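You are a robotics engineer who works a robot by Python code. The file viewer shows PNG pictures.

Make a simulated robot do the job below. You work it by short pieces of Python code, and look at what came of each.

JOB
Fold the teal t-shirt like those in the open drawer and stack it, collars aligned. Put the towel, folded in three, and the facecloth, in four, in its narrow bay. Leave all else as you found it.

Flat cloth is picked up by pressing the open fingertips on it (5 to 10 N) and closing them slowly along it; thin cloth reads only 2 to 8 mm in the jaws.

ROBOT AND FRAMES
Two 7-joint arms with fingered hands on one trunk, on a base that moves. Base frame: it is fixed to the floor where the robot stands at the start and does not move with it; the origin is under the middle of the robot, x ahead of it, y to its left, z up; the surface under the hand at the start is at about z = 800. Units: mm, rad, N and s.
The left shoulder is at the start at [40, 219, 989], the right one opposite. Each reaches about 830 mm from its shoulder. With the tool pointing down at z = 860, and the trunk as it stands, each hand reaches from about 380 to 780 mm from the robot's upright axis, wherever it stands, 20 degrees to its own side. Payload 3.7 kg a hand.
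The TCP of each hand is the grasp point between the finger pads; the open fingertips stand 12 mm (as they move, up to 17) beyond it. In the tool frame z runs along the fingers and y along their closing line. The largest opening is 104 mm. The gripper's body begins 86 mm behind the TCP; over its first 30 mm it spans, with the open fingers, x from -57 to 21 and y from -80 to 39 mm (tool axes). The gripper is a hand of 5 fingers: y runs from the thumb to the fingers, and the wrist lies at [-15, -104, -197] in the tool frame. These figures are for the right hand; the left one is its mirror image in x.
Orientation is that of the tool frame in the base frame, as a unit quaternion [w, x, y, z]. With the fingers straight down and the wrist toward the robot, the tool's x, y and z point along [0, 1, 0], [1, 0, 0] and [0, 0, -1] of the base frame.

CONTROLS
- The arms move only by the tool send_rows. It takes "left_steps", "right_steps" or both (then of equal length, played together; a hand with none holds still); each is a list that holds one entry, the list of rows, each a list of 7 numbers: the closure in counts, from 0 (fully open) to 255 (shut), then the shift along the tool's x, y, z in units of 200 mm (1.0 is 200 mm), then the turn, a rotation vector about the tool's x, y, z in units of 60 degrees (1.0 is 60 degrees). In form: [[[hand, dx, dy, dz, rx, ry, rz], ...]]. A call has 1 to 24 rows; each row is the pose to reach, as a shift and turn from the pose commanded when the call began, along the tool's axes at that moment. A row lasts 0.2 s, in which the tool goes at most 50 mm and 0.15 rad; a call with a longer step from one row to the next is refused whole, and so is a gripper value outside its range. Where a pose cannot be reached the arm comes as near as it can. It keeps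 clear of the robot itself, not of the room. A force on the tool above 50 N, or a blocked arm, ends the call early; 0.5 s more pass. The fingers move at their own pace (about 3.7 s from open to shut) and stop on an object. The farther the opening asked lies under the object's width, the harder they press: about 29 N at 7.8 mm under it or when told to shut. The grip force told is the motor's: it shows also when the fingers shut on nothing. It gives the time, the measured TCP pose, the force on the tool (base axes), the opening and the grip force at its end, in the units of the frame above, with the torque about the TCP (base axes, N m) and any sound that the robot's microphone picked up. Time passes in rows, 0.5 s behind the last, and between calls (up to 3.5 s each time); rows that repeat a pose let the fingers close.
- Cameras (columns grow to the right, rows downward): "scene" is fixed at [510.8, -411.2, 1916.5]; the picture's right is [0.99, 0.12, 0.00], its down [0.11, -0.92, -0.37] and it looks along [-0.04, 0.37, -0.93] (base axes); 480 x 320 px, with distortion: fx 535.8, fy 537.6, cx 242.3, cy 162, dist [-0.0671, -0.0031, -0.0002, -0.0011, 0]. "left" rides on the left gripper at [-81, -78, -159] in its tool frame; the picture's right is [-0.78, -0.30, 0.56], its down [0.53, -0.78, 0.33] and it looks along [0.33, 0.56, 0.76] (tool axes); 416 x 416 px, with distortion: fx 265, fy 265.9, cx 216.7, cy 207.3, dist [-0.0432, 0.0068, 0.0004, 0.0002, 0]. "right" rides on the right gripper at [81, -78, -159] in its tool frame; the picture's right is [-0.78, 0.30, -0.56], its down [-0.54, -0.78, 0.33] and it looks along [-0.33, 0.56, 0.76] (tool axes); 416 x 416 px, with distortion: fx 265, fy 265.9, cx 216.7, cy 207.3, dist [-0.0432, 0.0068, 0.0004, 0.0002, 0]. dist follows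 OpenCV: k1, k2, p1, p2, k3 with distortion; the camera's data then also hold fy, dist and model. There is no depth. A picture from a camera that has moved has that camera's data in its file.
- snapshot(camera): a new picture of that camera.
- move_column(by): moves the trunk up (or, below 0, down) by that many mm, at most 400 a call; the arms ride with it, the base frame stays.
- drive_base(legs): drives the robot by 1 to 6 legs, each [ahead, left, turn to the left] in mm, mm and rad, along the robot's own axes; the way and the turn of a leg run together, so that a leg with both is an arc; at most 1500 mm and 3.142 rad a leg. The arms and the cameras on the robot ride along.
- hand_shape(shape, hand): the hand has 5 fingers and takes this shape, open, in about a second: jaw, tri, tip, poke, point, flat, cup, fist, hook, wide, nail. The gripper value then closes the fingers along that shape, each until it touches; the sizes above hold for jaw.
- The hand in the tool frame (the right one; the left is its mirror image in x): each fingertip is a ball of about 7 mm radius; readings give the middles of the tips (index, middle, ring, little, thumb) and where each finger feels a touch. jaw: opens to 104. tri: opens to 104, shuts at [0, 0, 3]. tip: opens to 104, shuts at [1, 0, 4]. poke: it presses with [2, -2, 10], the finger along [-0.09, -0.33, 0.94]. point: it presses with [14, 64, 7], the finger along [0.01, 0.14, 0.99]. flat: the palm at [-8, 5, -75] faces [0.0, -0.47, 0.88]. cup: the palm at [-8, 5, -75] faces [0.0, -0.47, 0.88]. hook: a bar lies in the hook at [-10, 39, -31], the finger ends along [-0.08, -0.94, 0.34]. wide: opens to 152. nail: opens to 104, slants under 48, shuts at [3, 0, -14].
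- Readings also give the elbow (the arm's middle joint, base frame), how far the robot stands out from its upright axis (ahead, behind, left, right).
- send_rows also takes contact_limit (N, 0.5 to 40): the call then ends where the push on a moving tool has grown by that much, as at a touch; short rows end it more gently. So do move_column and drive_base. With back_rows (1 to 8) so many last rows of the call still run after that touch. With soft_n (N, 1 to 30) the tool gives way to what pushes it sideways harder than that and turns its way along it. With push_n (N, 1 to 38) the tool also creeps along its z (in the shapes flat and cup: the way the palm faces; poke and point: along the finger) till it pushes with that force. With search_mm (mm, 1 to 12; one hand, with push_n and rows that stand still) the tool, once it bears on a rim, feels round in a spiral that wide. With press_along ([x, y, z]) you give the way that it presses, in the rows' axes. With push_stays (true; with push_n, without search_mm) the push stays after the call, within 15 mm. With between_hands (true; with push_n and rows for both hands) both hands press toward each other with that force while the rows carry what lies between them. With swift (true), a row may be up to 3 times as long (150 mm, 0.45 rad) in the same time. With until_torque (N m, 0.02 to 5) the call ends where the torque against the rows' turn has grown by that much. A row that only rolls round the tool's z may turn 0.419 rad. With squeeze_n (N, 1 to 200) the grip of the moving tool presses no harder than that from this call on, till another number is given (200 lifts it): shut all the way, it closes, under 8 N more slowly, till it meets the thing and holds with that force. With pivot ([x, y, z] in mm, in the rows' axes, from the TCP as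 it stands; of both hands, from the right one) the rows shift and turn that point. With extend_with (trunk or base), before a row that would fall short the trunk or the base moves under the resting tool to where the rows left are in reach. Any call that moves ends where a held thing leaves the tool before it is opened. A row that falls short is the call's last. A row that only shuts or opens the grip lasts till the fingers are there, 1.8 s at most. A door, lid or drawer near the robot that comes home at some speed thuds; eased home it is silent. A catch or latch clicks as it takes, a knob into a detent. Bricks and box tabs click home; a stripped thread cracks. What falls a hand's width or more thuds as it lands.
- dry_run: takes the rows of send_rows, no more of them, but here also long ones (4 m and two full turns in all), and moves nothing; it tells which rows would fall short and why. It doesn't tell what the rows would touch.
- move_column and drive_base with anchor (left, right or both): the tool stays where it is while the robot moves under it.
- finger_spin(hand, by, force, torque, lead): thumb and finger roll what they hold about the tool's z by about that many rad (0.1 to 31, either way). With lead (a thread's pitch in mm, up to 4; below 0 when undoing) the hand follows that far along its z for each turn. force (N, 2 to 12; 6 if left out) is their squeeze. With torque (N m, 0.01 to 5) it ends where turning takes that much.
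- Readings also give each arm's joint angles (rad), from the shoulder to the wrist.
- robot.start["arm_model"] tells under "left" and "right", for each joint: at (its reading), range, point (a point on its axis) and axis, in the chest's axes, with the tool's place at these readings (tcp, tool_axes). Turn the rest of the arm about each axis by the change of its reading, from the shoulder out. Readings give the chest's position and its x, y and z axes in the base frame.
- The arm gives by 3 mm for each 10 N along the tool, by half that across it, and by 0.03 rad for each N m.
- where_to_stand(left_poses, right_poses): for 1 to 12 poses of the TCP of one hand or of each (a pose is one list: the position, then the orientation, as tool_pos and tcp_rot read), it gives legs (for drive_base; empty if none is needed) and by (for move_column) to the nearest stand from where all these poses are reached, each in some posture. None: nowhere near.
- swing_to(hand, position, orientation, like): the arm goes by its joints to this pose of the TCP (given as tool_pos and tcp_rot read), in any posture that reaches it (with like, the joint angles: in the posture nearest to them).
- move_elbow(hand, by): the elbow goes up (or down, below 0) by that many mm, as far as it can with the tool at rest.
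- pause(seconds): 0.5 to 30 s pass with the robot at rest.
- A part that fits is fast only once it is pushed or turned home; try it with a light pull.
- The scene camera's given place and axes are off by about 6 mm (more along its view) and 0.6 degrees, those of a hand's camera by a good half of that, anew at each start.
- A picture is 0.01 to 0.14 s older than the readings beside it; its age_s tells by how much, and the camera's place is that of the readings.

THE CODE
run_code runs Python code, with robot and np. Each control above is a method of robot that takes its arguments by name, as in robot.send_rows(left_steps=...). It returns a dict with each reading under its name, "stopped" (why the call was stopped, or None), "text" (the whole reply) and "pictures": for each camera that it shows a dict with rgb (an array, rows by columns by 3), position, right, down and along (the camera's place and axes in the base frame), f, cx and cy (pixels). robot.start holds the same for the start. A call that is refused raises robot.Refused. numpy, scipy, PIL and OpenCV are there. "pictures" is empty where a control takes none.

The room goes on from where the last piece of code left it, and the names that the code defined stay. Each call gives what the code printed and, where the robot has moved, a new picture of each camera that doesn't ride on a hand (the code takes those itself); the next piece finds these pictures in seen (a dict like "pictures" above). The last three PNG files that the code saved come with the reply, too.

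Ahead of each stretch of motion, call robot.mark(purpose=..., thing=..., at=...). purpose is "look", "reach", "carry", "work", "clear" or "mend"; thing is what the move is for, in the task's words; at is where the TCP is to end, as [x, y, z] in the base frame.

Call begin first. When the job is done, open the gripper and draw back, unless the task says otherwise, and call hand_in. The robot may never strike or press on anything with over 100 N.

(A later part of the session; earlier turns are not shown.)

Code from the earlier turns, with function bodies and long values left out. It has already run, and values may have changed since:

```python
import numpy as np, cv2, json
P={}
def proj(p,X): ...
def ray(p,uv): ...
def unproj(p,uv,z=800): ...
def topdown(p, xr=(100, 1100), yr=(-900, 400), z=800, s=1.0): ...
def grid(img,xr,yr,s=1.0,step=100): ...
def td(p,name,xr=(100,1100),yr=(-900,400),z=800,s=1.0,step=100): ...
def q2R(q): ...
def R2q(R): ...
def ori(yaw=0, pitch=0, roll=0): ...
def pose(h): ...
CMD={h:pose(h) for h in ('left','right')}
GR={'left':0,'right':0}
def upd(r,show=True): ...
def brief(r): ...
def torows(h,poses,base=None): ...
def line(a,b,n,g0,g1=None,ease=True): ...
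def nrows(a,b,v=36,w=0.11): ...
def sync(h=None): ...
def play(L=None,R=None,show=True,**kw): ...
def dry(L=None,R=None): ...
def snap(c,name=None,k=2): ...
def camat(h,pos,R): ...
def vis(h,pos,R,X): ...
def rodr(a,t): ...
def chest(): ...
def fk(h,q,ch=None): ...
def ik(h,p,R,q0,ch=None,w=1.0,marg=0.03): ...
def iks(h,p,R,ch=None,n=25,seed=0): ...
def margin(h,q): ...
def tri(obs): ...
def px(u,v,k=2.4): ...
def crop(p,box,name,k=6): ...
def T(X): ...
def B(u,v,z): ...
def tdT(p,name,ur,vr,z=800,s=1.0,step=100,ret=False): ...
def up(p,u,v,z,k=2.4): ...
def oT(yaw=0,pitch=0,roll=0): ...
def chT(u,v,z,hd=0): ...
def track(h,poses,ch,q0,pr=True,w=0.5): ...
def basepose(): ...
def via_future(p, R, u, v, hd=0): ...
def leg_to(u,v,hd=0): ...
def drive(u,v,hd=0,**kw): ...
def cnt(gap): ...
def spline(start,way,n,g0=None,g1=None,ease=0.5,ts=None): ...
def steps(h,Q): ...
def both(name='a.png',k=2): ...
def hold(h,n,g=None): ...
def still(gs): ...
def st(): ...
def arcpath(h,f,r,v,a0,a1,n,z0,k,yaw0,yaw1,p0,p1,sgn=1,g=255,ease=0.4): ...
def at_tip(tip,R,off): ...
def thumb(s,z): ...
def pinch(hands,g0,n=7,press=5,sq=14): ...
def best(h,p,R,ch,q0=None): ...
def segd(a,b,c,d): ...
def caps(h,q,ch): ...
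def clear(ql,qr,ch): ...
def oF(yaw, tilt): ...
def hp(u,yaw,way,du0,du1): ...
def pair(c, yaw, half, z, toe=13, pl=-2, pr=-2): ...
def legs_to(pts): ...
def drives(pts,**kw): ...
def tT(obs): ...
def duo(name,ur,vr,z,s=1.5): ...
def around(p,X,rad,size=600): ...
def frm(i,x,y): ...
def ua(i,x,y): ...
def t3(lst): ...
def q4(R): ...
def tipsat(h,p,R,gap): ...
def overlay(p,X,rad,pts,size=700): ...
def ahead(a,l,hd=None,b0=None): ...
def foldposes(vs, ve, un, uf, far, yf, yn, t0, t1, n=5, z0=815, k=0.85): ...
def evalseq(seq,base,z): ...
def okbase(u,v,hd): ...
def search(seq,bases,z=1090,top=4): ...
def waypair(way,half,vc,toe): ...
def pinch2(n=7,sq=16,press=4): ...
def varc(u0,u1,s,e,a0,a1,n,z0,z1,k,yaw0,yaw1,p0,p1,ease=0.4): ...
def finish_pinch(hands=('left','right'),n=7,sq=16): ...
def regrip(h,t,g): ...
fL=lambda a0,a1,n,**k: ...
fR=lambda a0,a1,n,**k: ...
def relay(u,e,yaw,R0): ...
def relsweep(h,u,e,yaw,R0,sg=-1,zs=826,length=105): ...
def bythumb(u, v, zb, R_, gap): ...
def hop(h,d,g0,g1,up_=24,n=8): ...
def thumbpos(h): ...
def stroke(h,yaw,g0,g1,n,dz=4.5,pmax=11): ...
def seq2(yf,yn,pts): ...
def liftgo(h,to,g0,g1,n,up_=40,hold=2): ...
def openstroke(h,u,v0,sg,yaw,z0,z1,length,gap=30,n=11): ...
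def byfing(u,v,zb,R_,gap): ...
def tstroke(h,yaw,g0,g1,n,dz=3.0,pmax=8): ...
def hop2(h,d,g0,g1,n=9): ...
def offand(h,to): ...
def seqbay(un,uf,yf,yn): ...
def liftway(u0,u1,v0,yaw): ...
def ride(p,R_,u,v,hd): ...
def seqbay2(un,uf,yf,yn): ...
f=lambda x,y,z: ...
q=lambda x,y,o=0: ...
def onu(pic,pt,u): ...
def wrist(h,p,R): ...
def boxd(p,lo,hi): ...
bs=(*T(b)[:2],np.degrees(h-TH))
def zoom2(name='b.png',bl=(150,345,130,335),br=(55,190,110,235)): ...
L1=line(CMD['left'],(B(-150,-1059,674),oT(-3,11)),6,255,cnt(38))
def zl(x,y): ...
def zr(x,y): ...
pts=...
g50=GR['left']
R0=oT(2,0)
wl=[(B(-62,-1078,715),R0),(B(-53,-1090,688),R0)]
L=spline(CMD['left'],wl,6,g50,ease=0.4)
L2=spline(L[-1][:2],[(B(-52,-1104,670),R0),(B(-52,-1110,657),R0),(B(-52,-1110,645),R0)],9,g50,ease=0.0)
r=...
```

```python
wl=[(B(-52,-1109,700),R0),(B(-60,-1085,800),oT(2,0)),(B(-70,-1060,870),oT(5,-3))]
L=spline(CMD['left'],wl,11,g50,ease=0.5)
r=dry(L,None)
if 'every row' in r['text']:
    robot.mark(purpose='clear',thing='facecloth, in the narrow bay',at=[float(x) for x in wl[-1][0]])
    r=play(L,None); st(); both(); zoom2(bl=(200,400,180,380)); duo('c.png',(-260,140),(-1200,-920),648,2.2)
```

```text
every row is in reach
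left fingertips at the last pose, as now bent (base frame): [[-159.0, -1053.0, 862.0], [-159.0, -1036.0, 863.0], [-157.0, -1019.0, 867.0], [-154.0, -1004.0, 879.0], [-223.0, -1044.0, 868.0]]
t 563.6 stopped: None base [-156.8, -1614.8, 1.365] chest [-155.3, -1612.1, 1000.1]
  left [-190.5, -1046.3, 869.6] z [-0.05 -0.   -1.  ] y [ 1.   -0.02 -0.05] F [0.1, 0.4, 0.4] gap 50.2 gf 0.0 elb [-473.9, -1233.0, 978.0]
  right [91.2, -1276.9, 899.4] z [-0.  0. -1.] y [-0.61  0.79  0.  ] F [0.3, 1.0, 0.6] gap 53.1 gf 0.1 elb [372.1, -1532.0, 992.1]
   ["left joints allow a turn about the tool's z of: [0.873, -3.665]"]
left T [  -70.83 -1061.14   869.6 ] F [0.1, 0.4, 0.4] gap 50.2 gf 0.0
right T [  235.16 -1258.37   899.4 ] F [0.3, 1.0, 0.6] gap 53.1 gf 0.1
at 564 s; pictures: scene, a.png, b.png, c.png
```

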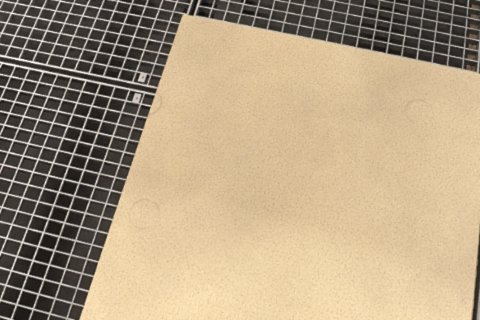

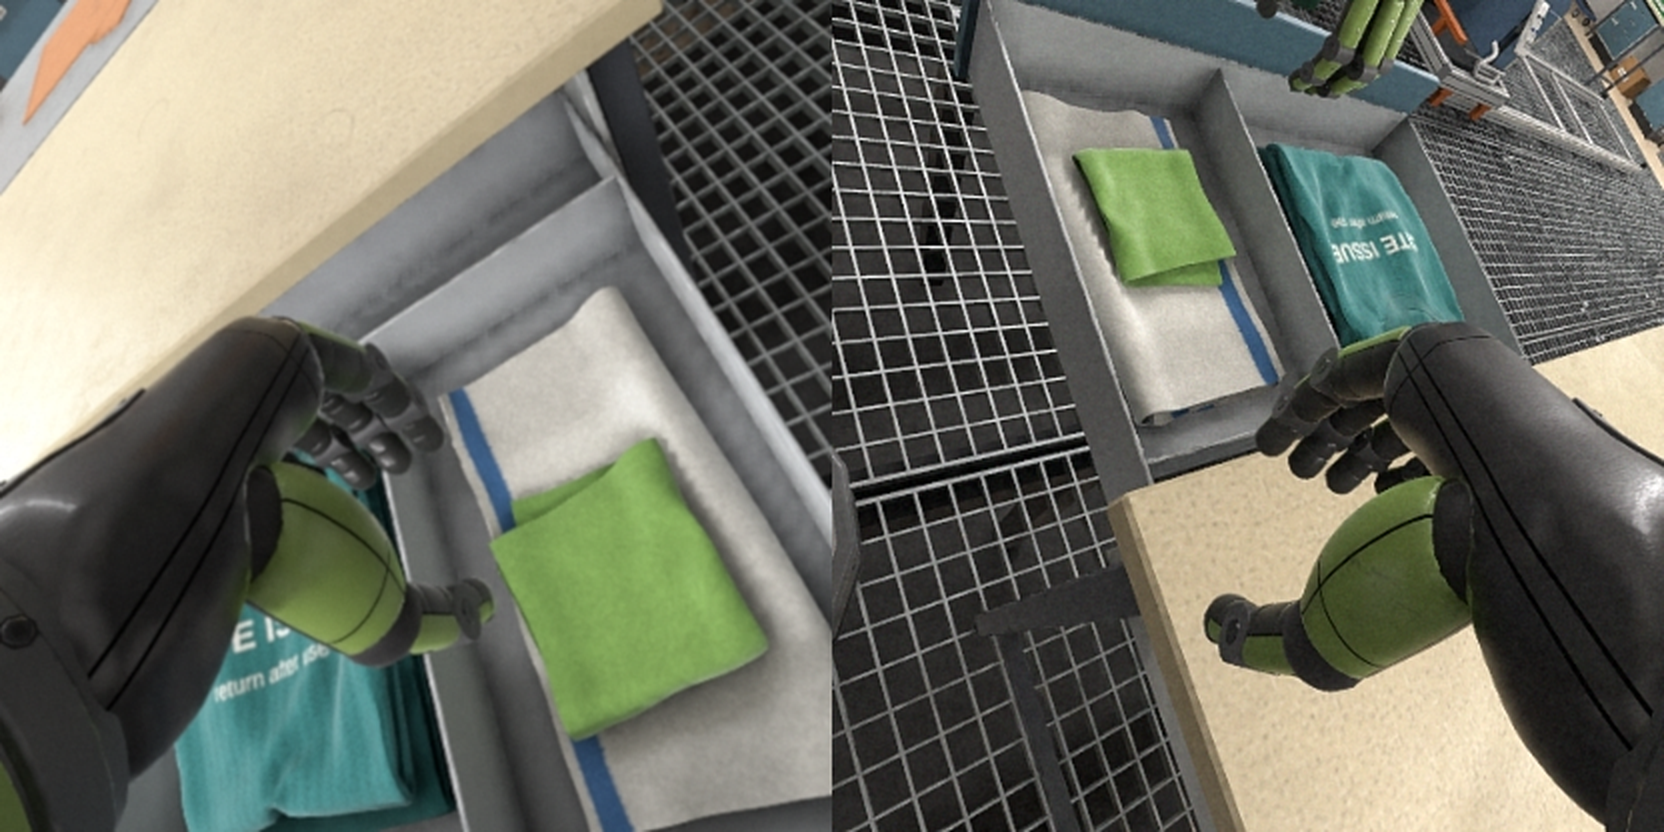

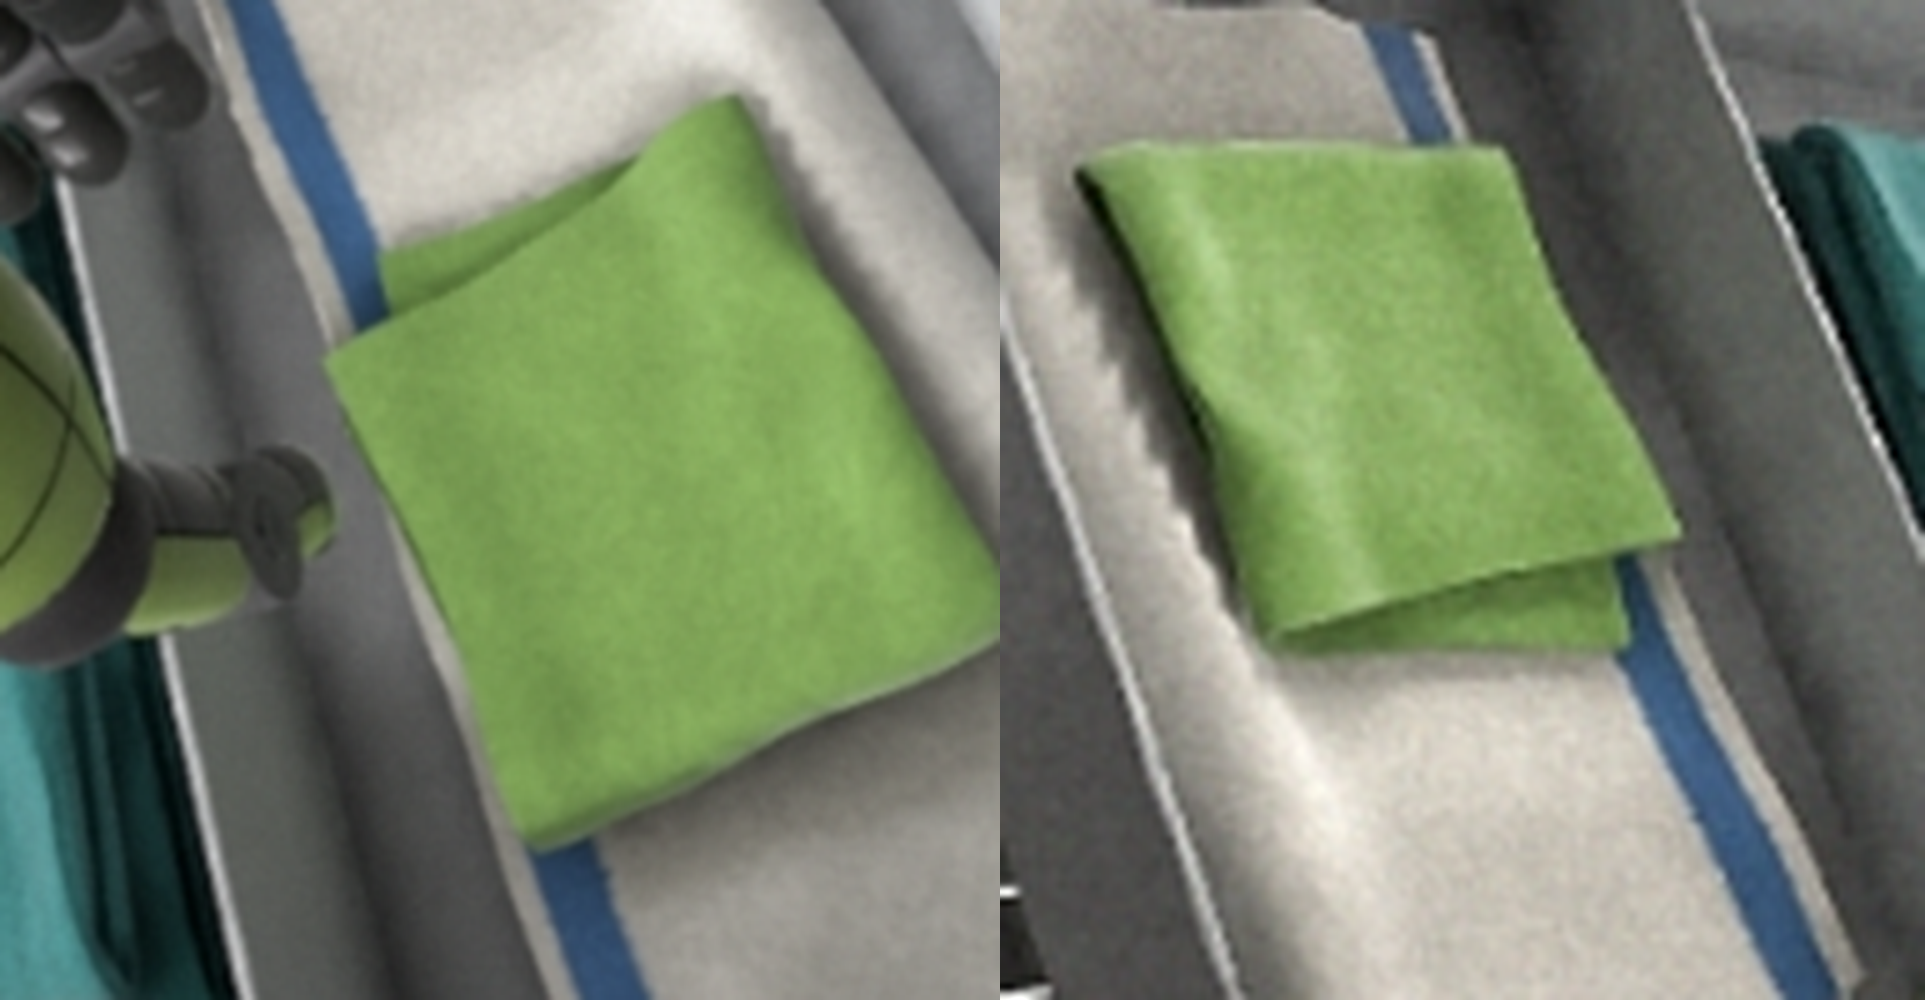

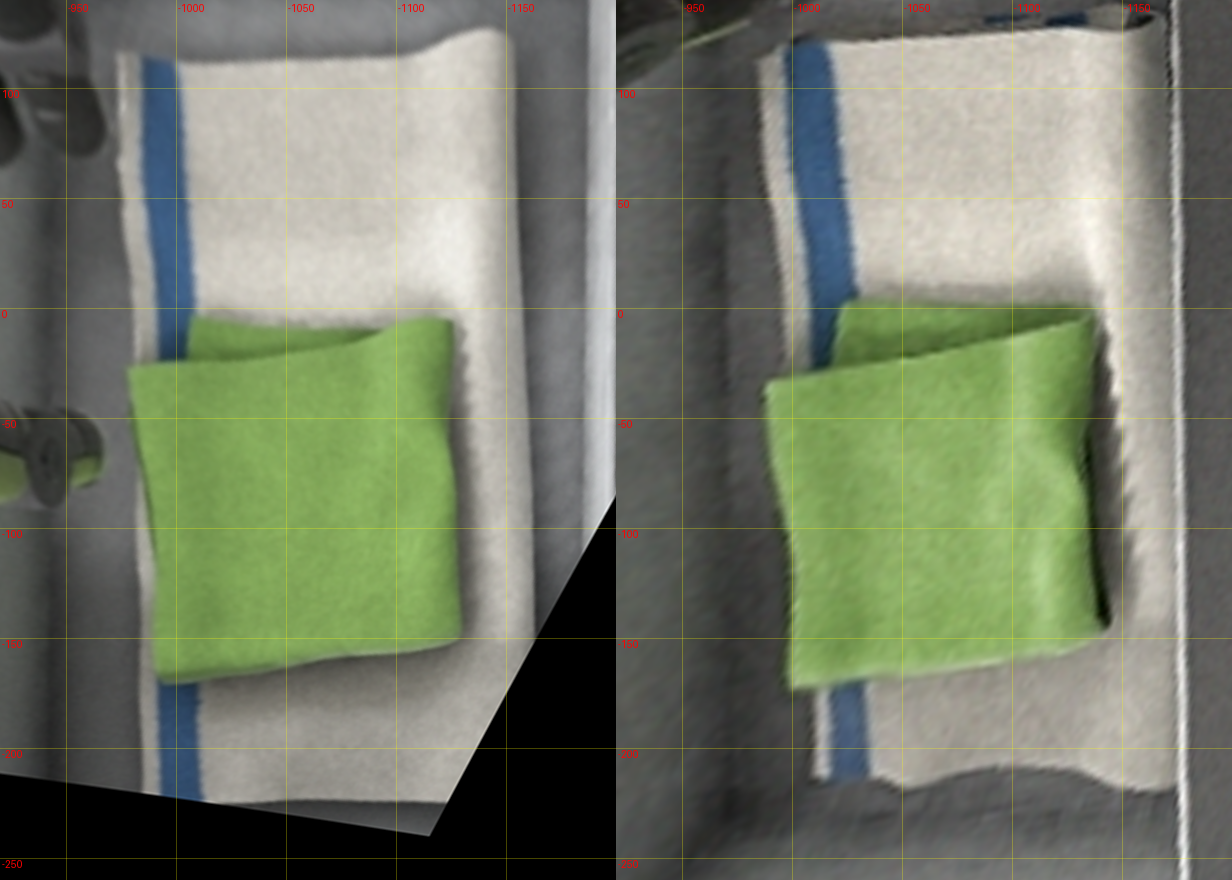

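```python
eL=(B(-90,-1150,950),oT(25,0)); eR=(B(235,-1270,950),oT(122,0))
L=line(CMD['left'],eL,9,GR['left'],0); R=line(CMD['right'],eR,9,GR['right'],0)
print(evalseq([(eL,eR)],bs,1000)[:3]); r=dry(L,R)
if 'every row' in r['text']:
    robot.mark(purpose='clear',thing='drawer, all put away',at=[float(x) for x in eL[0]])
    r=play(L,R); st(); both(); duo('c.png',(-320,200),(-1230,-520),660,1.35)
```

```text
(0.0, 296, 78)
every row is in reach
left fingertips at the last pose, as now bent (base frame): [[-188.0, -1128.0, 945.0], [-193.0, -1112.0, 945.0], [-198.0, -1095.0, 949.0], [-201.0, -1081.0, 961.0], [-252.0, -1143.0, 946.0]]
right fingertips at the last pose, as now bent (base frame): [[69.0, -1261.0, 946.0], [85.0, -1254.0, 946.0], [99.0, -1245.0, 950.0], [112.0, -1238.0, 962.0], [104.0, -1321.0, 947.0]]
t 565.7 stopped: None base [-156.8, -1614.8, 1.365] chest [-155.8, -1612.6, 999.6]
  left [-219.9, -1133.0, 949.4] z [ 0.  0. -1.] y [0.95 0.32 0.  ] F [-0.2, 0.6, 0.6] gap 102.6 gf 0.1 elb [-552.1, -1274.1, 1007.0]
  right [88.7, -1289.2, 949.9] z [ 0. -0. -1.] y [-0.43  0.9  -0.  ] F [0.3, 1.4, 0.6] gap 104.0 gf 0.0 elb [367.9, -1518.1, 1016.1]
   ["left joints allow a turn about the tool's z of: [2.443, -3.491]", "right joints allow a turn about the tool's z of: [2.967, -3.316]"]
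left T [  -90.23 -1150.61   949.4 ] F [-0.2, 0.6, 0.6] gap 102.6 gf 0.1
right T [  234.07 -1270.87   949.9 ] F [0.3, 1.4, 0.6] gap 104.0 gf 0.0
at 566 s; pictures: scene, a.png, c.png
```

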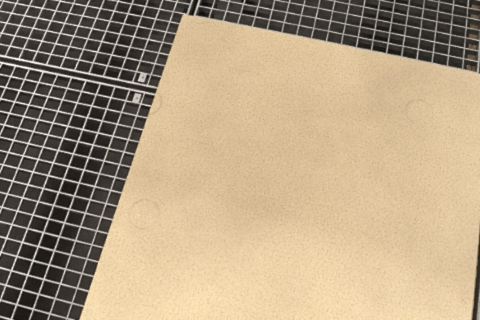

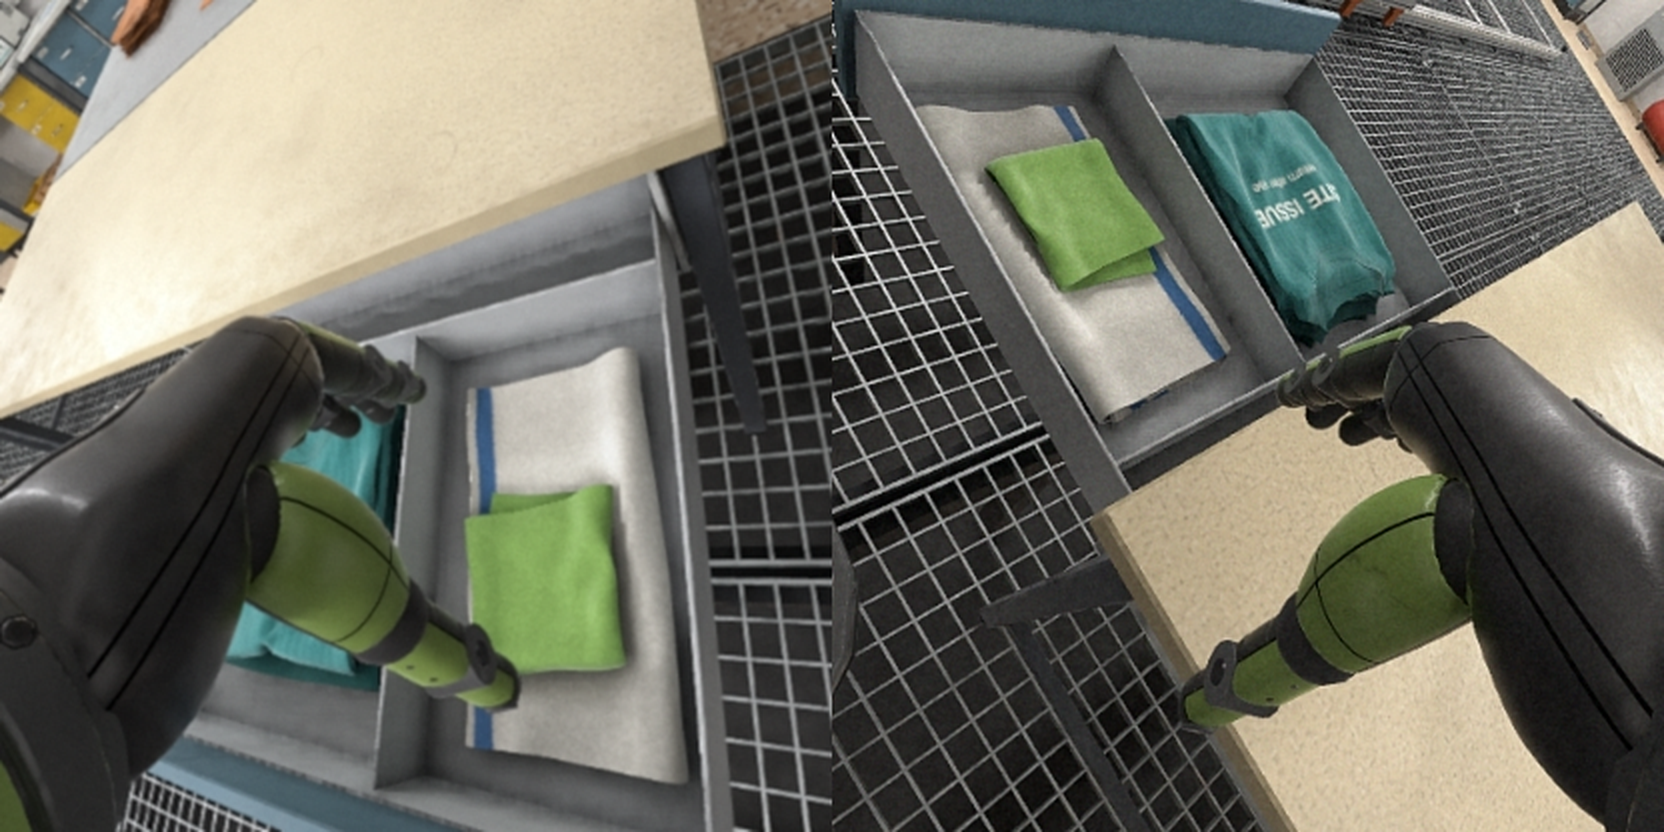

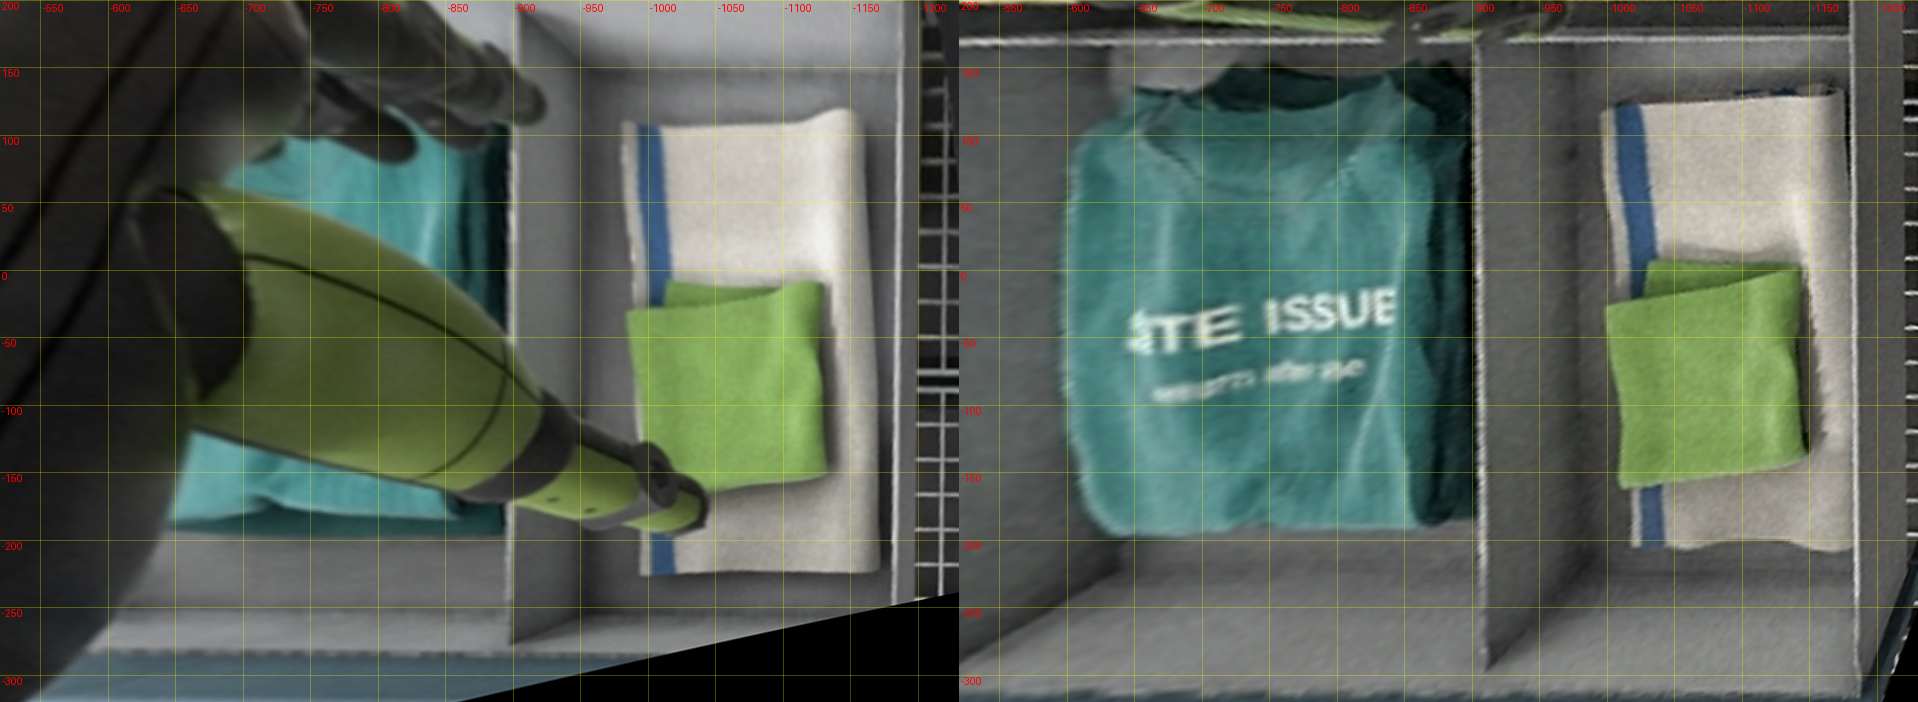

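Request:
hand_in()

```text
Handed in.
```

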